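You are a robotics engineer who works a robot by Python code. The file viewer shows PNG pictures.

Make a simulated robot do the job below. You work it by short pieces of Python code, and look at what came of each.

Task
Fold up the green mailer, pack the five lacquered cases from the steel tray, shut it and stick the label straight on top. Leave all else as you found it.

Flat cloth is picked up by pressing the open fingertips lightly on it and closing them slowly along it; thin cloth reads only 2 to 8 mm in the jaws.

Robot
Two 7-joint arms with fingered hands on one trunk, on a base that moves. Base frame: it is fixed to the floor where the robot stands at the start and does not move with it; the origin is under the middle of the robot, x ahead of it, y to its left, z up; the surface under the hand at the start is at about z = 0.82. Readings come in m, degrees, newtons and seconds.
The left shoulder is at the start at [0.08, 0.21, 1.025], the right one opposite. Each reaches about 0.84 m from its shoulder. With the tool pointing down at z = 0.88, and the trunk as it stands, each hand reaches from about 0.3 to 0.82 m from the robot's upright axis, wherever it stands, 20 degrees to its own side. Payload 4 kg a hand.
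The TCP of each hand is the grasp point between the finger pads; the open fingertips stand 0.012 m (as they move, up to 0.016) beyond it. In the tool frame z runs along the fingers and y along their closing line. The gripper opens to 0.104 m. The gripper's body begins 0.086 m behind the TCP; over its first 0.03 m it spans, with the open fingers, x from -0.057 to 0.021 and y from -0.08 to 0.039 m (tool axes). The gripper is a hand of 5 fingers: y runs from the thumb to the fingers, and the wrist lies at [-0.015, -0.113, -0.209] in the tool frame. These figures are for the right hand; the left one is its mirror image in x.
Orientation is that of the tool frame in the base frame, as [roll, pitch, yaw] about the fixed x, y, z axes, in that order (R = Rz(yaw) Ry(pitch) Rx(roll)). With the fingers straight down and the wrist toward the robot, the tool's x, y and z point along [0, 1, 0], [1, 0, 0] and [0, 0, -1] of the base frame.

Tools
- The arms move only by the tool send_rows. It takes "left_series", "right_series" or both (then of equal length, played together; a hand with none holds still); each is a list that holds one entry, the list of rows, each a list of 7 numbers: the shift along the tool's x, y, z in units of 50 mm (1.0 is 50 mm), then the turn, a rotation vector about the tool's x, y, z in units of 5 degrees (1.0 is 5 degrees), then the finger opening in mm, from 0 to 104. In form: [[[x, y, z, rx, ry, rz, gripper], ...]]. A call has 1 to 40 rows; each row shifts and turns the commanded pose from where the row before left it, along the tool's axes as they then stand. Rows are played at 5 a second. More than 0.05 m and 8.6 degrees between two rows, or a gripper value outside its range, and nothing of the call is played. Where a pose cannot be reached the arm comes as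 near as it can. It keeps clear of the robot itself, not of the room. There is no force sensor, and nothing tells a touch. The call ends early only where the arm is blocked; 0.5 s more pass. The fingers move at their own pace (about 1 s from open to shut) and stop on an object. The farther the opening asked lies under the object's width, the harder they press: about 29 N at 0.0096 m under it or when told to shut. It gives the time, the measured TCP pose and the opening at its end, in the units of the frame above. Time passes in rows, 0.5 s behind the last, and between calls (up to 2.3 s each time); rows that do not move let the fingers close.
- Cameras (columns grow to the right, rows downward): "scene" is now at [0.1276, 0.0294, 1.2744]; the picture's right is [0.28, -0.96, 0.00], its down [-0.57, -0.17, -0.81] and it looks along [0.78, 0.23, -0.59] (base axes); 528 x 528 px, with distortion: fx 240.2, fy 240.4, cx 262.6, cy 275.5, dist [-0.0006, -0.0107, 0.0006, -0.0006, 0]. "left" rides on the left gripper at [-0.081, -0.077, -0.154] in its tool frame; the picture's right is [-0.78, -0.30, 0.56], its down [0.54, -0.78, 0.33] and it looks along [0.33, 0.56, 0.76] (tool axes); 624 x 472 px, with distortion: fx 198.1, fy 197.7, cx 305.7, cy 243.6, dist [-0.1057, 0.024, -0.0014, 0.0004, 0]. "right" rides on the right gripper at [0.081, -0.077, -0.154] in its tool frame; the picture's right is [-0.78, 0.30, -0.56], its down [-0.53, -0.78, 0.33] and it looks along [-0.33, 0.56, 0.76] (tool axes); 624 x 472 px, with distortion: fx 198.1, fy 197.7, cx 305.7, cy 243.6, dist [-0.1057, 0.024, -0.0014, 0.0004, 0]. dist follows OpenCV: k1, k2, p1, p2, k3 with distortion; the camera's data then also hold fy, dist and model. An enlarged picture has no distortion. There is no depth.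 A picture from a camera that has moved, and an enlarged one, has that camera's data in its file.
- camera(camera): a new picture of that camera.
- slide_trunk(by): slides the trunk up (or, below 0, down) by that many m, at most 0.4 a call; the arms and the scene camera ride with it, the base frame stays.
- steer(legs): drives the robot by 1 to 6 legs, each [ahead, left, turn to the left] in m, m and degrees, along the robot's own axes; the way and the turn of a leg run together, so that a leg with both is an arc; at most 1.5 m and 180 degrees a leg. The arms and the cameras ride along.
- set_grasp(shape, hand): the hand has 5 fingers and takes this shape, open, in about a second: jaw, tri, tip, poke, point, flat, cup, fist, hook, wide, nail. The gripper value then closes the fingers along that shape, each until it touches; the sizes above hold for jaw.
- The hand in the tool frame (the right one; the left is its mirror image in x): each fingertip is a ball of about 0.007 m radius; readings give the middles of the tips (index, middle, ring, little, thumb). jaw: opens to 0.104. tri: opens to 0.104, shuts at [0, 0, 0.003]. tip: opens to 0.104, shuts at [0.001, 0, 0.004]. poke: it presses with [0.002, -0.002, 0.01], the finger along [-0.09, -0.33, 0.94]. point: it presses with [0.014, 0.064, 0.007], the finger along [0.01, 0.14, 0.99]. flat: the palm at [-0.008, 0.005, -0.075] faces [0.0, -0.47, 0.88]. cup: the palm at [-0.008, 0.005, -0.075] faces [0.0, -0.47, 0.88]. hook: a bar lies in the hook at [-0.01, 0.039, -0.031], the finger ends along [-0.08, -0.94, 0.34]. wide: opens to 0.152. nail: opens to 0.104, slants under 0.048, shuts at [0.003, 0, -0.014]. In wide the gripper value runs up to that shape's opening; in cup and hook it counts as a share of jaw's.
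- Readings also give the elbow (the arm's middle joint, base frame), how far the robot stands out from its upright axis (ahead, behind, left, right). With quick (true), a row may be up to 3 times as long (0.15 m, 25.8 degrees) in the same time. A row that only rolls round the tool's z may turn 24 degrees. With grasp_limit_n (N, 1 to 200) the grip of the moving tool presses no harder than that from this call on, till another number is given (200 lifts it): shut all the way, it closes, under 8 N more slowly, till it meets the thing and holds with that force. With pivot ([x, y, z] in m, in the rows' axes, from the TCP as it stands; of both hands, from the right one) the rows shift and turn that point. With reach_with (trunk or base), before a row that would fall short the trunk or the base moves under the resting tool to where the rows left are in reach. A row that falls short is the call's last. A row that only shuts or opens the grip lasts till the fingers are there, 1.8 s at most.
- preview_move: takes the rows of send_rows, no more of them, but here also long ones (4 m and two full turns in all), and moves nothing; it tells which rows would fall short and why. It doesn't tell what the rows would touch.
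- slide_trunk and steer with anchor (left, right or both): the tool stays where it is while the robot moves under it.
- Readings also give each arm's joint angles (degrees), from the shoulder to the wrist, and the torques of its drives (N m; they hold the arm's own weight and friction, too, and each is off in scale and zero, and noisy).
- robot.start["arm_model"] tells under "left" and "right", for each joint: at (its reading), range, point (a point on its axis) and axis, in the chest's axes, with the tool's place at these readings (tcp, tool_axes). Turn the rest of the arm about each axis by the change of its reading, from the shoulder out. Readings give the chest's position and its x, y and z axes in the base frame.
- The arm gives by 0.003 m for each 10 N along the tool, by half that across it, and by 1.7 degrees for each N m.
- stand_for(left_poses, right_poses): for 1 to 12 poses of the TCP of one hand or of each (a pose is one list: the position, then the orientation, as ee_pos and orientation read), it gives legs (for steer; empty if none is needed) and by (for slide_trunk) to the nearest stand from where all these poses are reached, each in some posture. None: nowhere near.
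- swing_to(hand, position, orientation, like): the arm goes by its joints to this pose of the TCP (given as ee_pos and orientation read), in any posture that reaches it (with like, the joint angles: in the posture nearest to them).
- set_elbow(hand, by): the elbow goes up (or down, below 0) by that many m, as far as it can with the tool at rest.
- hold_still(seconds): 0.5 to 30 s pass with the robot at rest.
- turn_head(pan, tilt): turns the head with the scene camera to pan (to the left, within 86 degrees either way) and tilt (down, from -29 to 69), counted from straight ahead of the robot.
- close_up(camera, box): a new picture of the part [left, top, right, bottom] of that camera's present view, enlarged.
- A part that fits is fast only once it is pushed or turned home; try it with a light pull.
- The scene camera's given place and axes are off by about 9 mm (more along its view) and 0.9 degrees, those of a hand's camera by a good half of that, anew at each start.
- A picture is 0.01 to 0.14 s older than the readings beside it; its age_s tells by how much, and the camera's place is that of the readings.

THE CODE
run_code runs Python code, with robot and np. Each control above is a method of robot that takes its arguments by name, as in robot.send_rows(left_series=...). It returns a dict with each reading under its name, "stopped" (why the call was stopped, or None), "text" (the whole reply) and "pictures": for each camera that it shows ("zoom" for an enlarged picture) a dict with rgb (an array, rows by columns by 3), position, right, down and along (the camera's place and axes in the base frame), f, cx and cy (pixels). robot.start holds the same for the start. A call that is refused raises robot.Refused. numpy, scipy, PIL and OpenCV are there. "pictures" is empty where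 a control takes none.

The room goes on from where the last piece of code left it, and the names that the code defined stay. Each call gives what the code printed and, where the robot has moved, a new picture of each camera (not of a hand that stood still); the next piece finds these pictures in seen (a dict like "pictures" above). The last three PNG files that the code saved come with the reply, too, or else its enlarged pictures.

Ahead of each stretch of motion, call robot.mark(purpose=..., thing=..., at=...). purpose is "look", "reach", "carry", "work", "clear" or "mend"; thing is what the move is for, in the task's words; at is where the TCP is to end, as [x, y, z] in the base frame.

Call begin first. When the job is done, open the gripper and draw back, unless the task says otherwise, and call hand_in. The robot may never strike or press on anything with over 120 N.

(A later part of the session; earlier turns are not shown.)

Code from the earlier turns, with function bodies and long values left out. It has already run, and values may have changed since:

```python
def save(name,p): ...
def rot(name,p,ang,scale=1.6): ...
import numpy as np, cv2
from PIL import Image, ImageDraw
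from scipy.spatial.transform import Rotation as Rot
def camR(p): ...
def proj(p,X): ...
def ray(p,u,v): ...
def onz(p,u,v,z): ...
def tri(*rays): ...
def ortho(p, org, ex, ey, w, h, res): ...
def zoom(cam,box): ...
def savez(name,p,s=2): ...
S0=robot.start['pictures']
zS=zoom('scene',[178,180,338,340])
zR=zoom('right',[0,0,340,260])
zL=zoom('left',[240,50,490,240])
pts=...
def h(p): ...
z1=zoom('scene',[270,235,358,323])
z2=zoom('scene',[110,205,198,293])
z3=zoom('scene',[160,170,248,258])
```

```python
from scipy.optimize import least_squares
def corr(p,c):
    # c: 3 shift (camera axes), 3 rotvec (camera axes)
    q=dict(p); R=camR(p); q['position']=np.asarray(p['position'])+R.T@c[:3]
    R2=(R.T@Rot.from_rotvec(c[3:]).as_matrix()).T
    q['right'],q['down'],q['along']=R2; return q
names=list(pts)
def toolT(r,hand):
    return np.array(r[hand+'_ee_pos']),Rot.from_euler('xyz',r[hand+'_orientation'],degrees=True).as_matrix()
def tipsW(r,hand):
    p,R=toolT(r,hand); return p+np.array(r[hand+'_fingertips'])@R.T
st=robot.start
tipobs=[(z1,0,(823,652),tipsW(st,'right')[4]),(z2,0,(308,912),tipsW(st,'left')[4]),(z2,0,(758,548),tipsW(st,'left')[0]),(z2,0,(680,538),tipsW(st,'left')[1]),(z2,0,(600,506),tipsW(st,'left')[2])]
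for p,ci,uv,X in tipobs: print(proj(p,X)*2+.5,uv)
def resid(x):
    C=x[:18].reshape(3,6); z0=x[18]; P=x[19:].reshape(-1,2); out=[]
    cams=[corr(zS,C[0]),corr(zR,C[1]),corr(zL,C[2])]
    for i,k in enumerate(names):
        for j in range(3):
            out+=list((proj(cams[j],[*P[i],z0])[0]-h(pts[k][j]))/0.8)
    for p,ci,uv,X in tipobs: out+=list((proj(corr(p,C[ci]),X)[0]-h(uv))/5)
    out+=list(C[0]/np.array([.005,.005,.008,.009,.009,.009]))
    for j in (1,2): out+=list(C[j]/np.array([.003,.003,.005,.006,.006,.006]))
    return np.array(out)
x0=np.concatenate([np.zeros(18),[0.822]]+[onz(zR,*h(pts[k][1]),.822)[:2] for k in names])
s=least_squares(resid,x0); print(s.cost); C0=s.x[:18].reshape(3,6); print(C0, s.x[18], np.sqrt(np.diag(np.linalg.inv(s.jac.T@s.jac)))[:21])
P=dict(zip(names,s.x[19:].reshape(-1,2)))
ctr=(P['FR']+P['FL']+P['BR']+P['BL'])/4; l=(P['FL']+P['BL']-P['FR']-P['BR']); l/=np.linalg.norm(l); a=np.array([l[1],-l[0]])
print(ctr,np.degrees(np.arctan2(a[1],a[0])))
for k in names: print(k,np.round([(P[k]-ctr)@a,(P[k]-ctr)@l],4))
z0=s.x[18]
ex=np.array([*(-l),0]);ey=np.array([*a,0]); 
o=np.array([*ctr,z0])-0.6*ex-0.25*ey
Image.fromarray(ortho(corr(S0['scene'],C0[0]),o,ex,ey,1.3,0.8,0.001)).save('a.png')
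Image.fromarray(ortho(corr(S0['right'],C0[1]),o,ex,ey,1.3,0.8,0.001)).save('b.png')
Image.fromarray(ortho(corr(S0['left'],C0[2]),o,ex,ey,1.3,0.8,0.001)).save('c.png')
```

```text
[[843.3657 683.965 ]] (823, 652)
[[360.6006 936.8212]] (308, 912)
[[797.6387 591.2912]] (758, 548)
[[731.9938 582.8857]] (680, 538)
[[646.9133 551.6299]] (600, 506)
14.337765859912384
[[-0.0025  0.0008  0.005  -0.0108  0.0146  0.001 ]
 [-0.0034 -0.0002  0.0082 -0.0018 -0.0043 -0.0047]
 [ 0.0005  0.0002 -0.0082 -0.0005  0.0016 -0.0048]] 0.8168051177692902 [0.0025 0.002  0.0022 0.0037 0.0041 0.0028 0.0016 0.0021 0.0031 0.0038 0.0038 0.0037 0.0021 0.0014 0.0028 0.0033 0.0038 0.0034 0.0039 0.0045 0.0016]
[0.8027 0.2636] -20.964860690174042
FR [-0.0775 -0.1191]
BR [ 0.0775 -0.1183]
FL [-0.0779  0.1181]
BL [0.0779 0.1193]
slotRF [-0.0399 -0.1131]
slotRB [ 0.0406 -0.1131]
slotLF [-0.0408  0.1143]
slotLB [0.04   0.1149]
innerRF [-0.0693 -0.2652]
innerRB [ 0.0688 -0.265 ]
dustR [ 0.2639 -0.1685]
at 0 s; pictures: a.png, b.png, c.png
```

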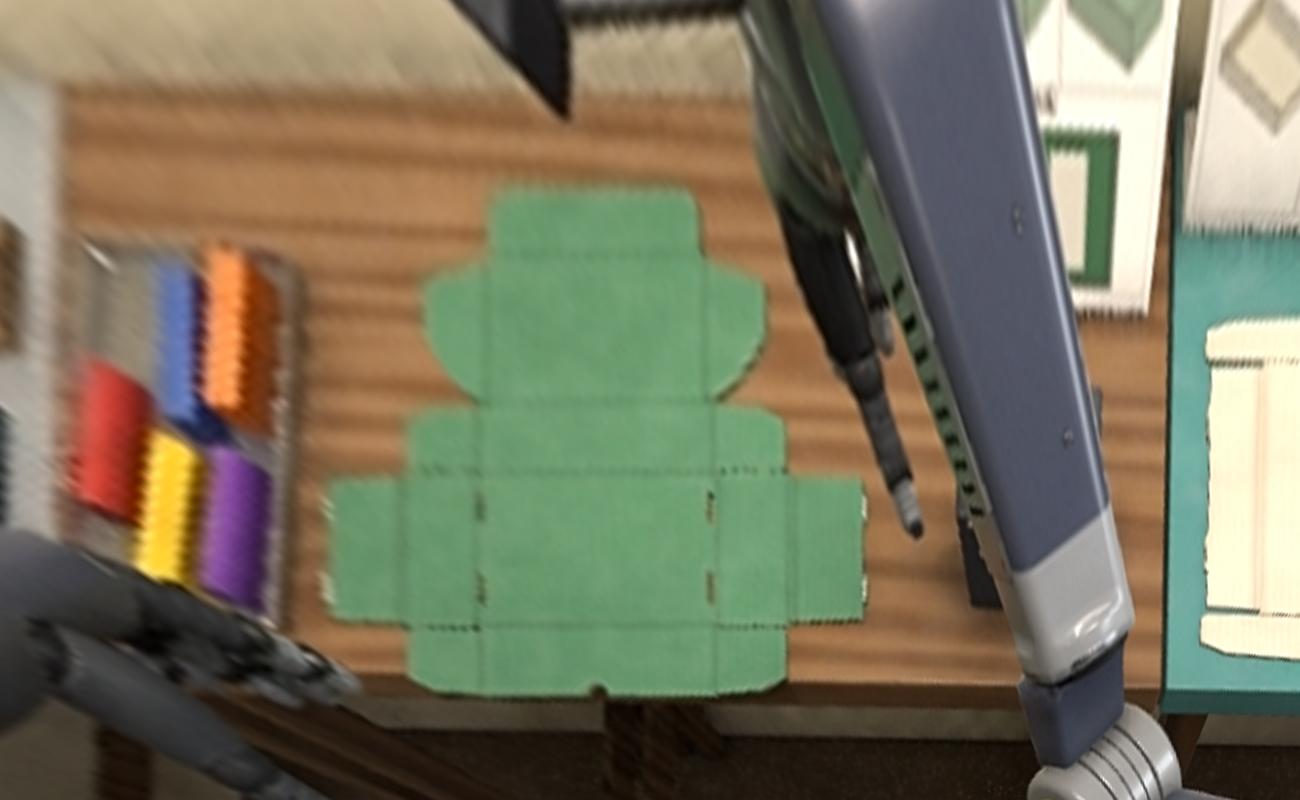

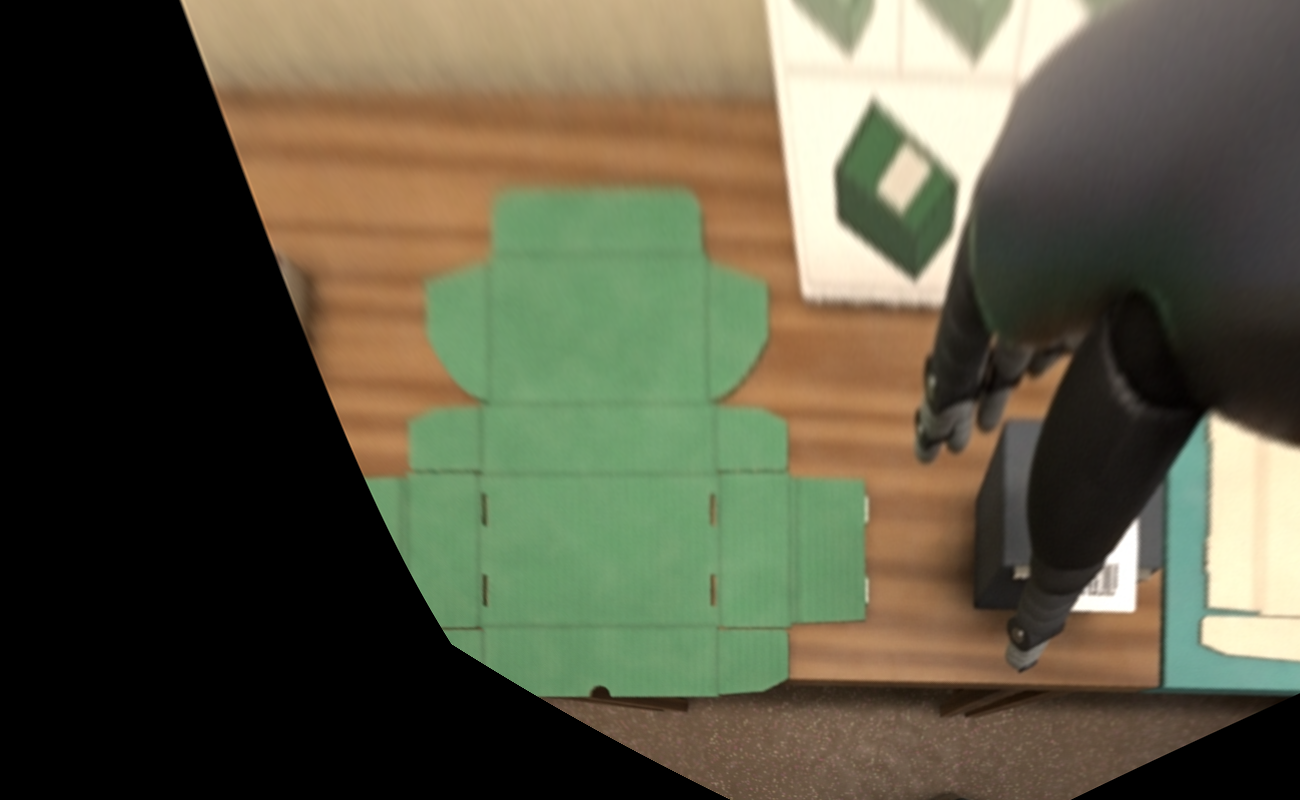

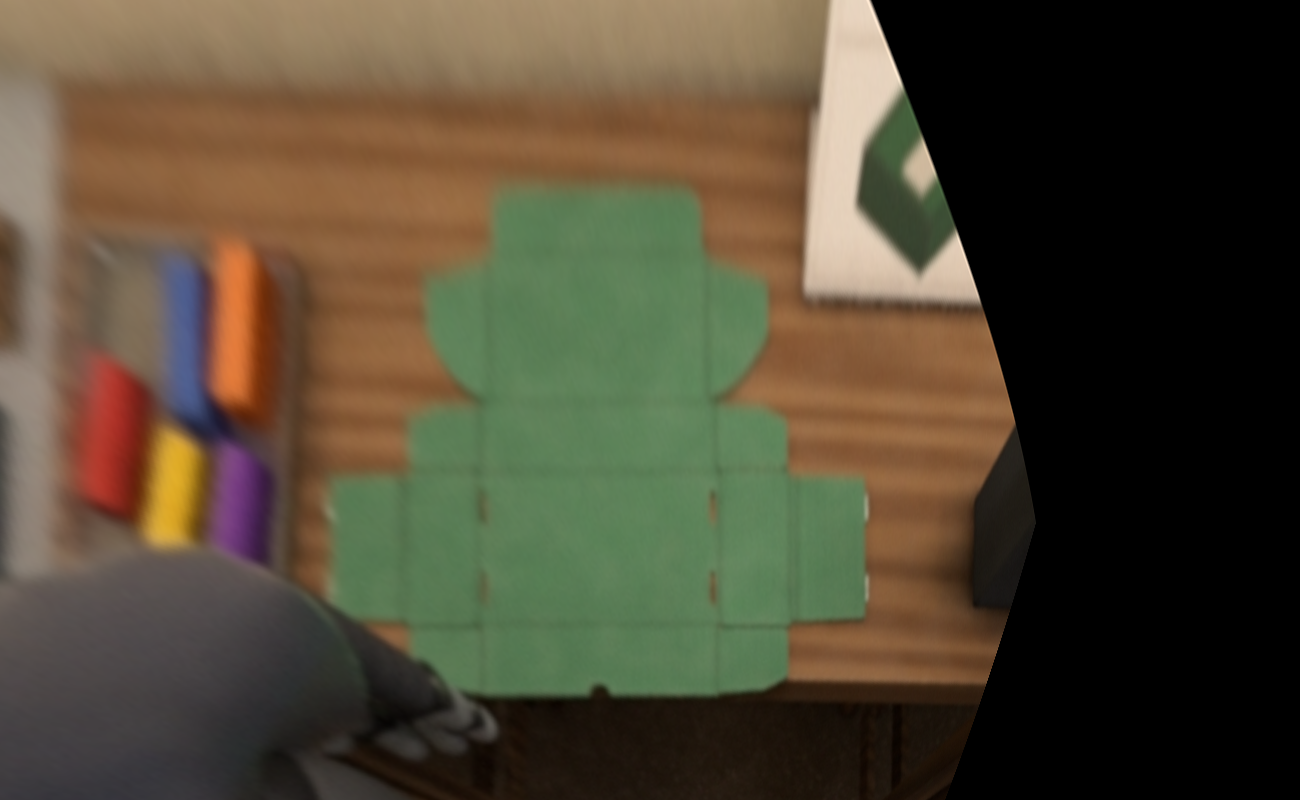

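```python
AM=robot.start['arm_model']
def fk(hand,q,full=False):
    m=AM[hand]; R=np.eye(3); t=np.zeros(3); pts_=[]; axs=[]
    for i in range(7):
        ax=np.array(m['axis'][i]); ax=ax/np.linalg.norm(ax); pt=np.array(m['point'][i])
        pts_.append(R@pt+t); axs.append(R@ax)
        th=np.radians(q[i]-m['at'][i]); K=np.array([[0,-ax[2],ax[1]],[ax[2],0,-ax[0]],[-ax[1],ax[0],0]])
        Ri=np.eye(3)+np.sin(th)*K+(1-np.cos(th))*K@K
        t=R@(pt-Ri@pt)+t; R=R@Ri
    p=R@np.array(m['tcp'])+t; Rt=R@np.array(m['tool_axes']).T
    return (p,Rt,np.array(pts_),np.array(axs)) if full else (p,Rt)
def ik(hand,p,R,q0=None,it=80,center=0.15):
    m=AM[hand]; rg=np.array(m['range']); q=np.array(q0 if q0 is not None else m['at'],float)
    mid=rg.mean(1); hw=(rg[:,1]-rg[:,0])/2
    for k in range(it):
        pp,RR,P_,A_=fk(hand,q,True)
        e=np.concatenate([p-pp,0.25*Rot.from_matrix(R@RR.T).as_rotvec()])
        J=np.vstack([np.cross(A_,pp-P_).T,0.25*A_.T])
        u=(q-mid)/hw; free=np.ones(7)
        for _ in range(2):
            Jf=J*free; Ji=Jf.T@np.linalg.inv(Jf@Jf.T+1e-4*np.eye(6))
            dq=Ji@e+ (center if k<it-10 else 0)*(np.diag(free)-Ji@Jf)@(-u**5)
            free=free*~(((q>=rg[:,1]-1e-6)&(dq>0))|((q<=rg[:,0]+1e-6)&(dq<0)))
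        n=np.abs(dq).max(); dq*=min(1,0.3/max(n,1e-9))
        q=np.clip(q+np.degrees(dq),rg[:,0],rg[:,1])
    pp,RR=fk(hand,q)
    return q,np.linalg.norm(p-pp),np.degrees(Rot.from_matrix(R@RR.T).magnitude())
def Rzy(z,y):
    z=np.array(z,float); z/=np.linalg.norm(z); y=np.array(y,float); y-=z*(y@z); y/=np.linalg.norm(y)
    return np.stack([np.cross(y,z),y,z],1)
DOWN=Rzy([0,0,-1],[1,0,0])
def Rx(d): return Rot.from_euler('x',d,degrees=True).as_matrix()
def Ry(d): return Rot.from_euler('y',d,degrees=True).as_matrix()
def Rz(d): return Rot.from_euler('z',d,degrees=True).as_matrix()
for dist in (0.45,0.52):
  for lift in (0.2,0.3,0.4):
    print('dist',dist,'lift',lift)
    for nm,p,R in [('down ctr',[0,0,0],DOWN),('down y90',[0,-.12,0.02],Rz(90)@DOWN),('down -45',[0,-.12,0.02],Rz(-45)@DOWN),('fwd low',[-.15,-0.05,-0.02],Ry(-80)@DOWN),('far',[0.25,-.17,0.0],Rz(45)@DOWN),('side45',[0,-.27,0.0],Rx(45)@Rz(90)@DOWN),('high',[0.08,-.05,0.25],DOWN)]:
        q,e,ea=ik('right',np.array(p)+[dist,0,0.817-1.024-lift],R); print('   ',nm,q.round(0),round(e,3),round(ea,1))
```

```text
dist 0.45 lift 0.2
    down ctr [-39.  12.   2.  94. -22. -76.  37.] 0.0 0.0
    down y90 [ 22.  26. -27.  82.  49. -99. -76.] 0.0 0.0
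    down -45 [-46.  14.  19.  96. -39. -94.  63.] 0.0 0.0
    fwd low [ -50.  -11.  -25.   51. -122. -104.  138.] 0.0 0.0
    far [  3.  63.  12.  15.  23. -58. -65.] 0.0 0.0
    side45 [  42.   49.  -37.   15.   97. -113. -126.] 0.0 0.0
    high [-57.  63.  48.  96. -50. -94. -13.] 0.0 0.0
dist 0.45 lift 0.3
    down ctr [-37.   8.   0.  78. -25. -58.  45.] 0.0 0.0
    down y90 [  7.  21.  -5.  67.  39. -90. -93.] 0.0 0.0
    down -45 [-37.   8.   9.  82. -37. -81.  77.] 0.0 0.0
    fwd low [ -92.   13.  -19.    2.  -77. -115.  164.] 0.011 2.4
    far [  4.  60.  15.   2.  27. -41. -76.] 0.021 3.3
    side45 [  37.   47.   14.    2.   44. -105. -141.] 0.028 6.1
    high [-39.  36.  21.  96. -23. -93.   9.] 0.0 0.0
dist 0.45 lift 0.4
    down ctr [-37.  12.   0.  55. -34. -41.  58.] 0.0 0.0
    down y90 [   2.   24.    2.   44.   38.  -75. -107.] 0.0 0.0
    down -45 [-36.  10.   7.  60. -41. -65.  89.] 0.0 0.0
    fwd low [ -94.   11.  -34.    2.  -59. -104.  166.] 0.063 13.7
    far [  3.  52.  17.   2.  34. -30. -87.] 0.064 7.8
    side45 [  37.   41.   16.    2.   40.  -94. -147.] 0.065 14.3
    high [-31.  24.  10.  89. -17. -78.  19.] 0.0 0.0
dist 0.52 lift 0.2
    down ctr [-35.  22.   6.  81. -20. -71.  30.] 0.0 0.0
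    down y90 [ 16.  39. -25.  63.  52. -94. -80.] 0.0 0.0
    down -45 [-42.  26.  24.  82. -43. -87.  58.] 0.0 0.0
    fwd low [ -59.   -7.   -5.   50. -127.  -94.  142.] 0.0 0.0
    far [  4.  70.  15.   2.  21. -46. -68.] 0.036 6.1
    side45 [  32.   57.   13.    2.   51. -109. -129.] 0.021 4.4
    high [-39.  62.  32.  79. -36. -93.  -3.] 0.0 0.0
dist 0.52 lift 0.3
    down ctr [-33.  20.   4.  65. -23. -53.  38.] 0.0 0.0
    down y90 [  6.  36.  -7.  46.  41. -84. -96.] 0.0 0.0
    down -45 [-34.  21.  14.  68. -40. -74.  72.] 0.0 0.0
    fwd low [ -64.   14.  -32.    2.  -89. -107.  164.] 0.013 2.8
    far [  3.  61.  17.   2.  25. -35. -75.] 0.065 9.3
    side45 [  33.   50.   14.    2.   48.  -99. -137.] 0.051 11.2
    high [-31.  45.  17.  79. -21. -86.   9.] 0.0 0.0
dist 0.52 lift 0.4
    down ctr [-33.  24.   4.  39. -34. -35.  52.] 0.0 0.0
    down y90 [   2.   45.    6.   10.   36.  -65. -115.] 0.0 0.0
    down -45 [-30.  24.  11.  44. -45. -59.  86.] 0.0 0.0
    fwd low [-65.  12. -30.   2. -90. -98. 166.] 0.064 13.9
    far [  2.  54.  20.   2.  31. -26. -85.] 0.11 12.3
    side45 [  32.   44.   14.    2.   46.  -88. -143.] 0.086 18.8
    high [-26.  35.  10.  73. -16. -72.  16.] 0.0 0.0
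at 0 s; pictures: none, as the robot has not moved
```

```python
for z in (0.0,0.15,0.25,0.3):
    print(z,[onz(S0['right'],*uv,z)[:2].round(3) for uv in [(108,397),(170,403),(186,460),(0,440)]],[onz(S0['left'],*uv,z)[:2].round(3) for uv in [(508,340),(580,320),(500,400),(545,470)]])
def tb(X): return np.array([(X[:2]-ctr)@a,(X[:2]-ctr)@l]).round(3)
print('legs',[tb(onz(S0['scene'],*uv,0)) for uv in [(186,347),(338,470),(358,488),(97,292)]])
print(tb(np.zeros(3)))
print(ctr-0.45*a)
savez('a.png',S0['scene']['rgb'])
```

```text
0.0 [array([0.208, 0.113]), array([ 0.238, -0.102]), array([ 0.076, -0.27 ]), array([0.102, 0.269])] [array([0.242, 0.089]), array([ 0.235, -0.136]), array([0.073, 0.246]), array([-0.093,  0.267])]
0.15 [array([0.249, 0.106]), array([ 0.275, -0.08 ]), array([ 0.135, -0.225]), array([0.158, 0.241])] [array([0.262, 0.114]), array([ 0.256, -0.081]), array([0.115, 0.25 ]), array([-0.029,  0.268])]
0.25 [array([0.277, 0.102]), array([ 0.3  , -0.065]), array([ 0.175, -0.195]), array([0.195, 0.223])] [array([0.276, 0.13 ]), array([ 0.27 , -0.045]), array([0.143, 0.253]), array([0.014, 0.269])]
0.3 [array([0.291, 0.1  ]), array([ 0.313, -0.057]), array([ 0.194, -0.18 ]), array([0.213, 0.214])] [array([0.283, 0.139]), array([ 0.277, -0.027]), array([0.157, 0.255]), array([0.035, 0.27 ])]
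legs [array([-0.07 ,  0.517]), array([-0.083, -0.515]), array([-0.091, -0.606]), array([-0.167,  1.542])]
[-0.655 -0.533]
[0.3825 0.4246]
at 0 s; pictures: a.png
```

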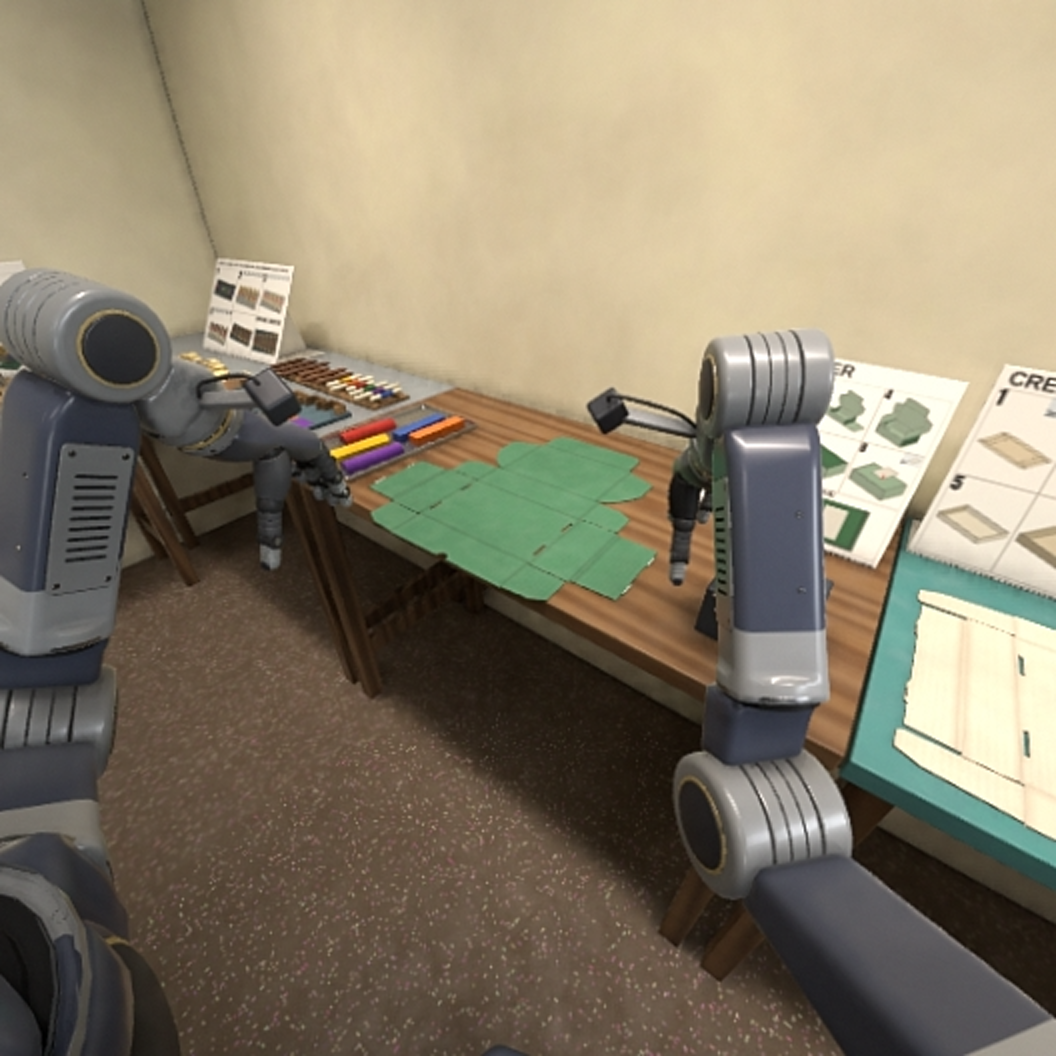

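```python
tgt=ctr-0.46*a; th=np.radians(-21.0)
V=np.array([[np.sin(th)/th,-(1-np.cos(th))/th],[(1-np.cos(th))/th,np.sin(th)/th]])
leg=np.linalg.solve(V,tgt-np.array([0.001,-0.0014])); print(leg)
robot.mark(purpose='reach',thing='green mailer',at=[float(ctr[0]),float(ctr[1]),1.18])
r=robot.slide_trunk(by=0.22)
r=robot.steer(legs=[[float(leg[0]),float(leg[1]),-21.0]])
print(r['stopped'])
r=robot.turn_head(pan=0,tilt=55)
print(r['text'])
```

```text
[0.2892 0.493 ]
None
time: 8.3
left_ee_pos: [0.9501, 0.6071, 1.2101]
left_orientation: [-180.0, 0.1, 68.6]
left_finger_gap: 0.1036
left_shape: jaw
left_fingertips: [[-0.0059, 0.0579, 0.0026], [0.0101, 0.0595, 0.0043], [0.0282, 0.0596, 0.0003], [0.0432, 0.0568, -0.0185], [-0.0001, -0.0586, 0.0016]]
left_joint angles: [55.5, 76.7, -29.2, 97.4, 59.0, -115.5, 13.7]
left_joint torques: [0.12, 12.41, 2.0, -0.46, -0.3, 0.79, -0.01]
left_elbow: [0.7623, 0.7808, 1.1577]
right_ee_pos: [0.9242, 0.2144, 1.1807]
right_orientation: [-179.9, 0.3, 68.6]
right_finger_gap: 0.1035
right_shape: jaw
right_fingertips: [[0.0067, 0.0577, 0.0032], [-0.0107, 0.0586, 0.0036], [-0.0277, 0.0588, 0.0001], [-0.0425, 0.0564, -0.019], [-0.0005, -0.0592, 0.0019]]
right_joint angles: [-26.3, 72.2, 3.5, 73.2, -18.8, -109.5, 12.2]
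right_joint torques: [0.84, 17.11, 1.38, 3.91, -0.34, 0.68, -0.01]
right_elbow: [0.655, 0.2432, 1.1339]
trunk travel left (down, up): [-0.619, 0.221]
robot x, y, heading: [0.3819, 0.4464, -21.5]
stands out: [0.669, 0.27, 0.525, 0.295]
chest position: [0.3834, 0.4443, 1.2439]
chest axes: [[0.9312, -0.3644, -0.0029], [0.3644, 0.9312, -0.0015], [0.0032, 0.0003, 1.0]]
head pan, tilt: [0.0, 55.0]
at 8 s; pictures: scene, right, left
```

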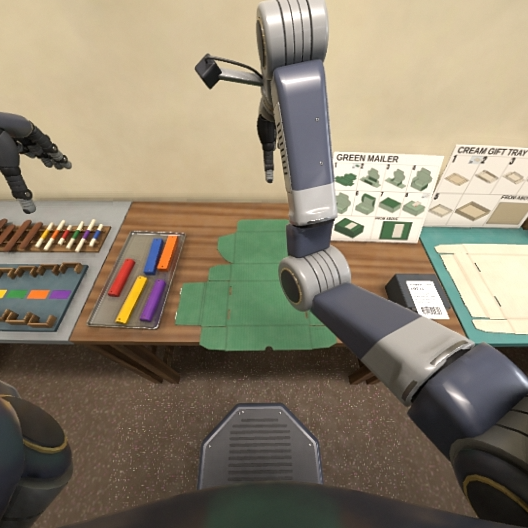

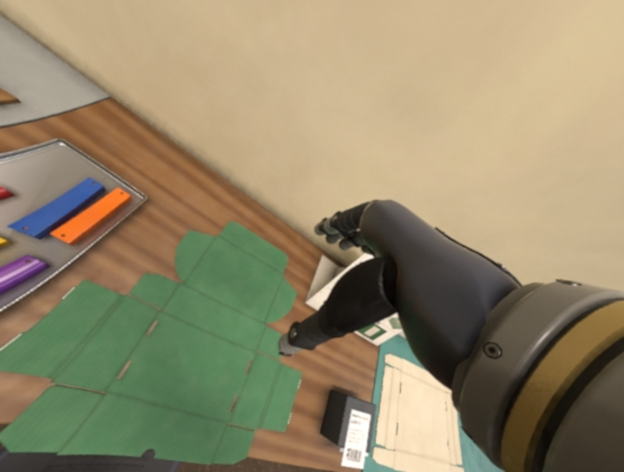

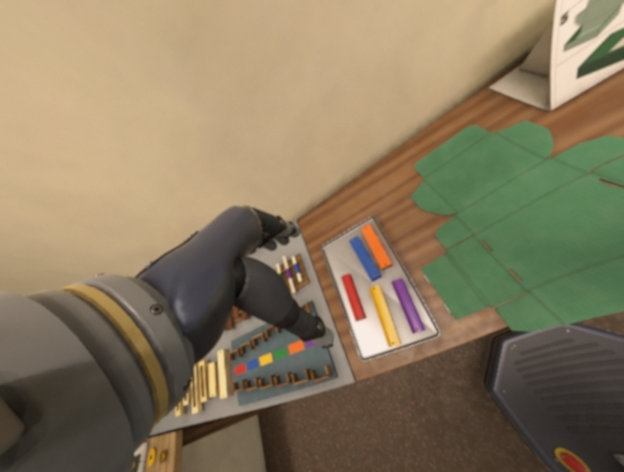

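```python
st1=r
S1=dict(seen)
zS1=zoom('scene',[170,200,340,370]); zR1=zoom('right',[0,210,330,472]); zL1=zoom('left',[400,100,624,340])
savez('a.png',zS1);savez('b.png',zR1);savez('c.png',zL1)
```

```text
at 8 s; pictures: a.png, b.png, c.png
```

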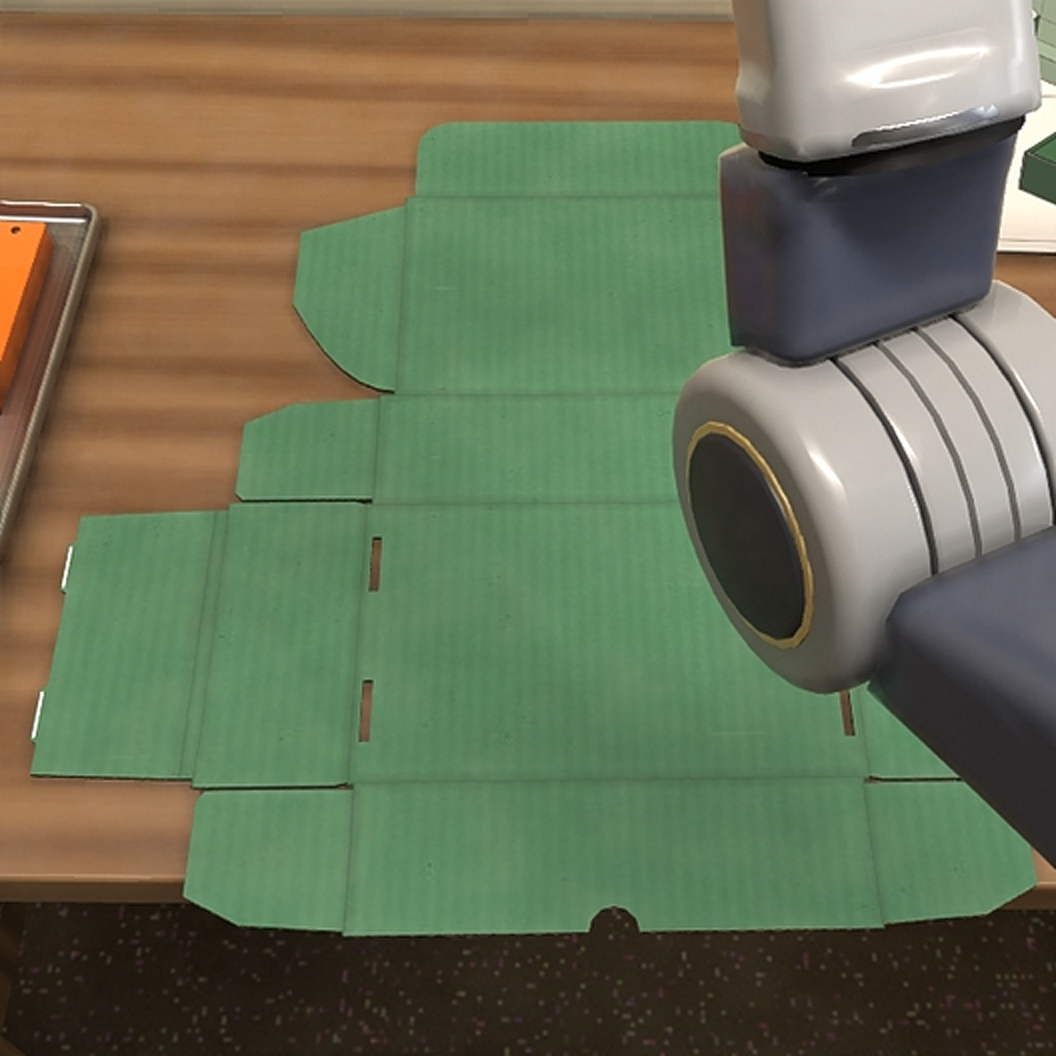

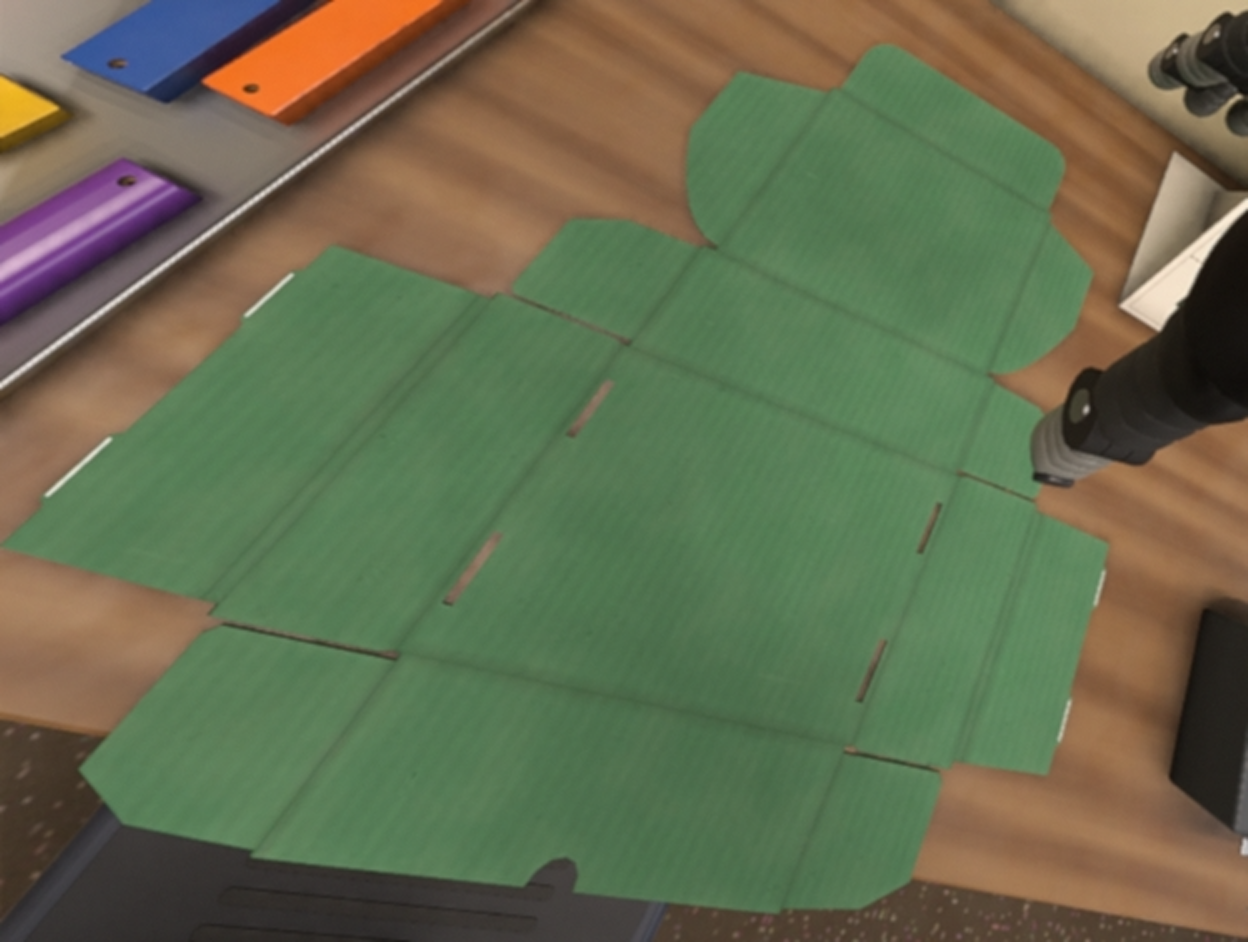

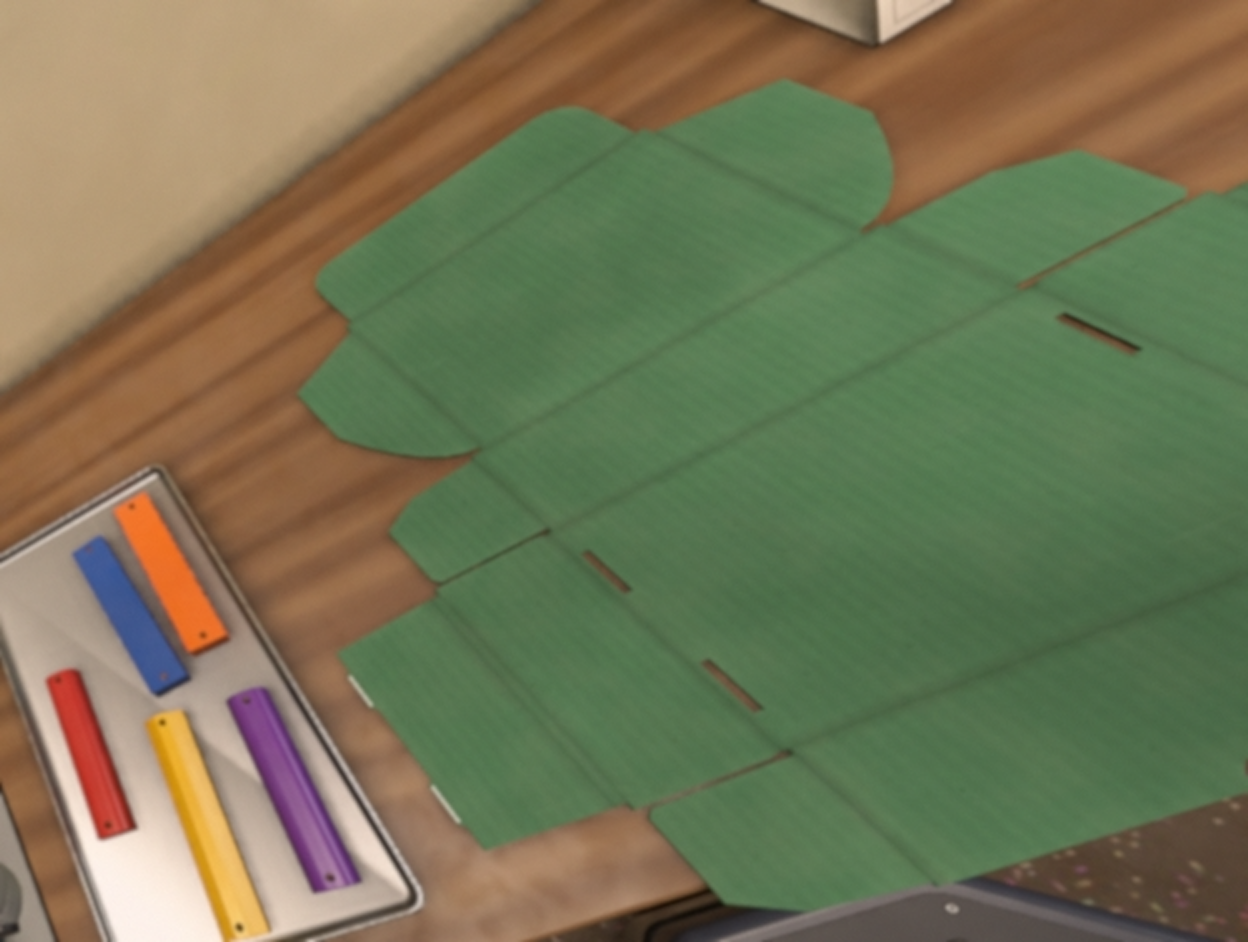

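```python
zP=zoom('scene',[375,255,463,343]); zSh=zoom('scene',[330,140,450,260]); zT=zoom('scene',[80,222,196,338])
savez('a.png',zP);savez('b.png',zSh);savez('c.png',zT)
```

```text
at 8 s; pictures: a.png, b.png, c.png
```

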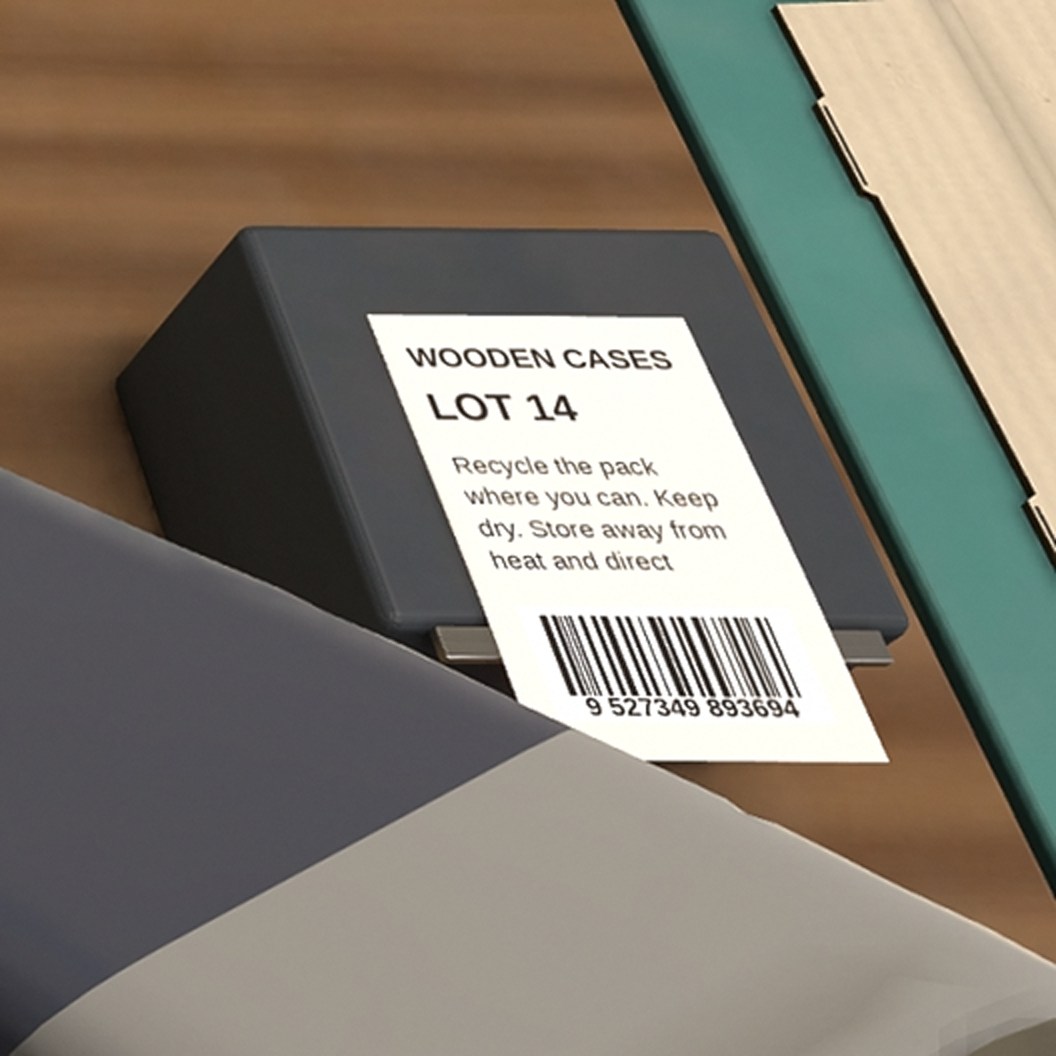

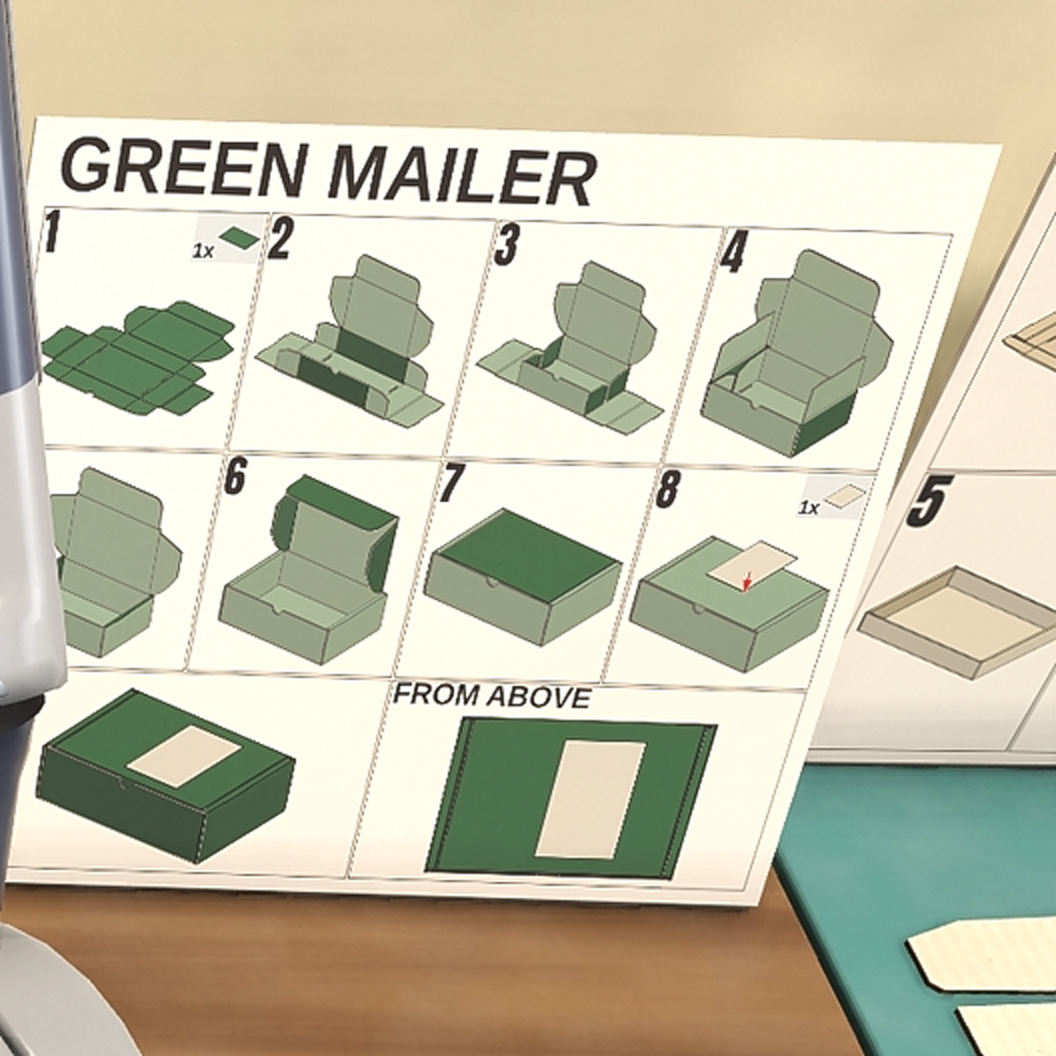

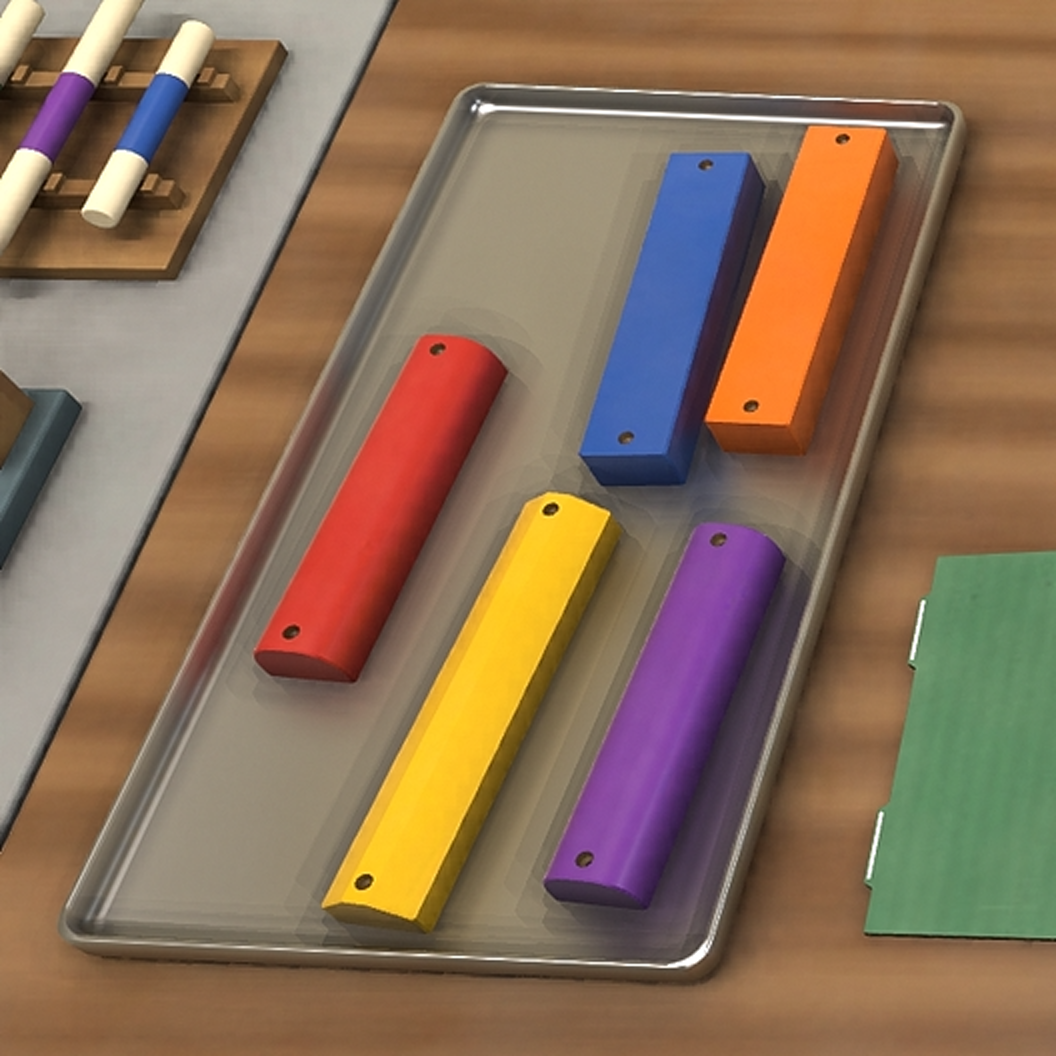

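```python
obs=[]
for k,(a_,b_,c_) in pts.items():
    if k in('FR','BR','FL','BL'): continue
    obs+=[(k,zS,0,0,a_),(k,zR,1,0,b_),(k,zL,2,0,c_)]
obs+=[('innerLF',zS,0,0,(43,419)),('innerLB',zS,0,0,(217,333)),('dustL',zS,0,0,(523,269)),('innerLB',zL,2,0,(125,657)),('dustL',zR,1,0,(792,168))][:4]
new={'slotLF':((365.5,711),(473,569),(732,685)),'slotLB':((375.5,564),(590,408),(607,571)),'slotRF':((847.5,705),(872,671),None),'slotRB':(None,(930,528),(1099,333)),
'innerLF':((31,774),(1,544),(488,849)),'innerLB':((81,517),(333,245),(338,653)),'dustL':((301,233),(740,72),(298,393)),'dustR':(None,(1094,272),(784,79)),
'innerRF':(None,(1047,774),None),'innerRB':(None,(1109,541),None),'fwL':((343,935),(251,856),(934,886)),'earL':((184,896),(80,769),(725,905)),'fwR':((886,927),(782,913),None)}
for k,v in new.items():
    for j,(p,uv) in enumerate(zip((zS1,zR1,zL1),v)):
        if uv: obs.append((k,p,j,1,uv))
obs=[o for o in obs if not(o[0]=='slotRF' and o[1] is zS1)]
nm2=sorted(set(o[0] for o in obs))
def resid(x,show=False):
    C=x[:18].reshape(3,6); z0=x[18]; od=x[19:22]; P=dict(zip(nm2,x[22:].reshape(-1,2))); out=[]
    for k,p,j,s_,uv in obs:
        X=np.array([*P[k],z0])
        if s_==0: X=Rz(od[2])@(X-[.8,.26,0])+[.8+od[0],.26+od[1],0]
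        e=(proj(corr(p,C[j]),X)[0]-h(uv))/0.7; out+=list(e)
        if show and np.abs(e).max()>1.5: print(k,j,s_,e)
    for p,ci,uv,X in tipobs: out+=list((proj(corr(p,C[ci]),X)[0]-h(uv))/5)
    out+=list(C[0]/np.array([.005,.005,.008,.009,.009,.009]))
    for j in (1,2): out+=list(C[j]/np.array([.003,.003,.005,.006,.006,.006]))
    out+=list(od/np.array([.01,.01,1]))
    return np.array(out)
ini={}
for k,p,j,s_,uv in obs: ini[k]=onz(p,*h(uv),.817)[:2]
x0=np.concatenate([C0.ravel(),[0.817,0,0,0]]+[ini[k] for k in nm2])
s=least_squares(resid,x0); resid(s.x,True); print(s.cost); C1=s.x[:18].reshape(3,6); print(C1, s.x[18:22], np.sqrt(np.diag(np.linalg.inv(s.jac.T@s.jac)))[:24])
P=dict(zip(nm2,s.x[22:].reshape(-1,2)))
ctr=(P['slotLF']+P['slotLB']+P['slotRF']+P['slotRB'])/4; l=(P['innerLF']+P['innerLB']-P['innerRF']-P['innerRB']); l/=np.linalg.norm(l); a=np.array([l[1],-l[0]])
print(ctr,np.degrees(np.arctan2(a[1],a[0])))
for k in nm2: print(k,np.round([(P[k]-ctr)@a,(P[k]-ctr)@l],4))
z0=s.x[18]
ex=np.array([*(-l),0]);ey=np.array([*a,0]); 
o=np.array([*ctr,z0])-0.3*ex-0.16*ey
Image.fromarray(ortho(corr(zS1,C1[0]),o,ex,ey,0.6,0.55,0.0005)).save('a.png')
Image.fromarray(ortho(corr(zR1,C1[1]),o,ex,ey,0.6,0.55,0.0005)).save('b.png')
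```

```text
innerRB 1 1 [0.3497 1.968 ]
earL 2 1 [ 0.6323 -1.7081]
30.50494555653554
[[-0.0059  0.0004  0.0075 -0.011   0.0193  0.0029]
 [-0.0042  0.0011  0.0059 -0.0052 -0.0055 -0.0017]
 [ 0.0004  0.0007 -0.0088  0.0026  0.0064 -0.0025]] [ 0.8223  0.0006  0.0023 -0.0641] [0.0019 0.0013 0.0015 0.002  0.0032 0.0018 0.0013 0.0015 0.0016 0.0019 0.0023 0.0019 0.0014 0.0012 0.0019 0.0022 0.002  0.0019 0.0022 0.0019 0.0015 0.0934
 0.0018 0.0013]
[0.7947 0.2588] -21.05390771757859
dustL [0.2615 0.1668]
dustR [ 0.2612 -0.1667]
earL [-0.1254  0.1853]
fwL [-0.1429  0.116 ]
fwR [-0.143  -0.1162]
innerLB [0.0684 0.2608]
innerLF [-0.0683  0.2605]
innerRB [ 0.0685 -0.2615]
innerRF [-0.0683 -0.2614]
slotLB [0.0395 0.1121]
slotLF [-0.0397  0.112 ]
slotRB [ 0.0396 -0.1122]
slotRF [-0.0394 -0.1119]
at 8 s; pictures: a.png, b.png
```

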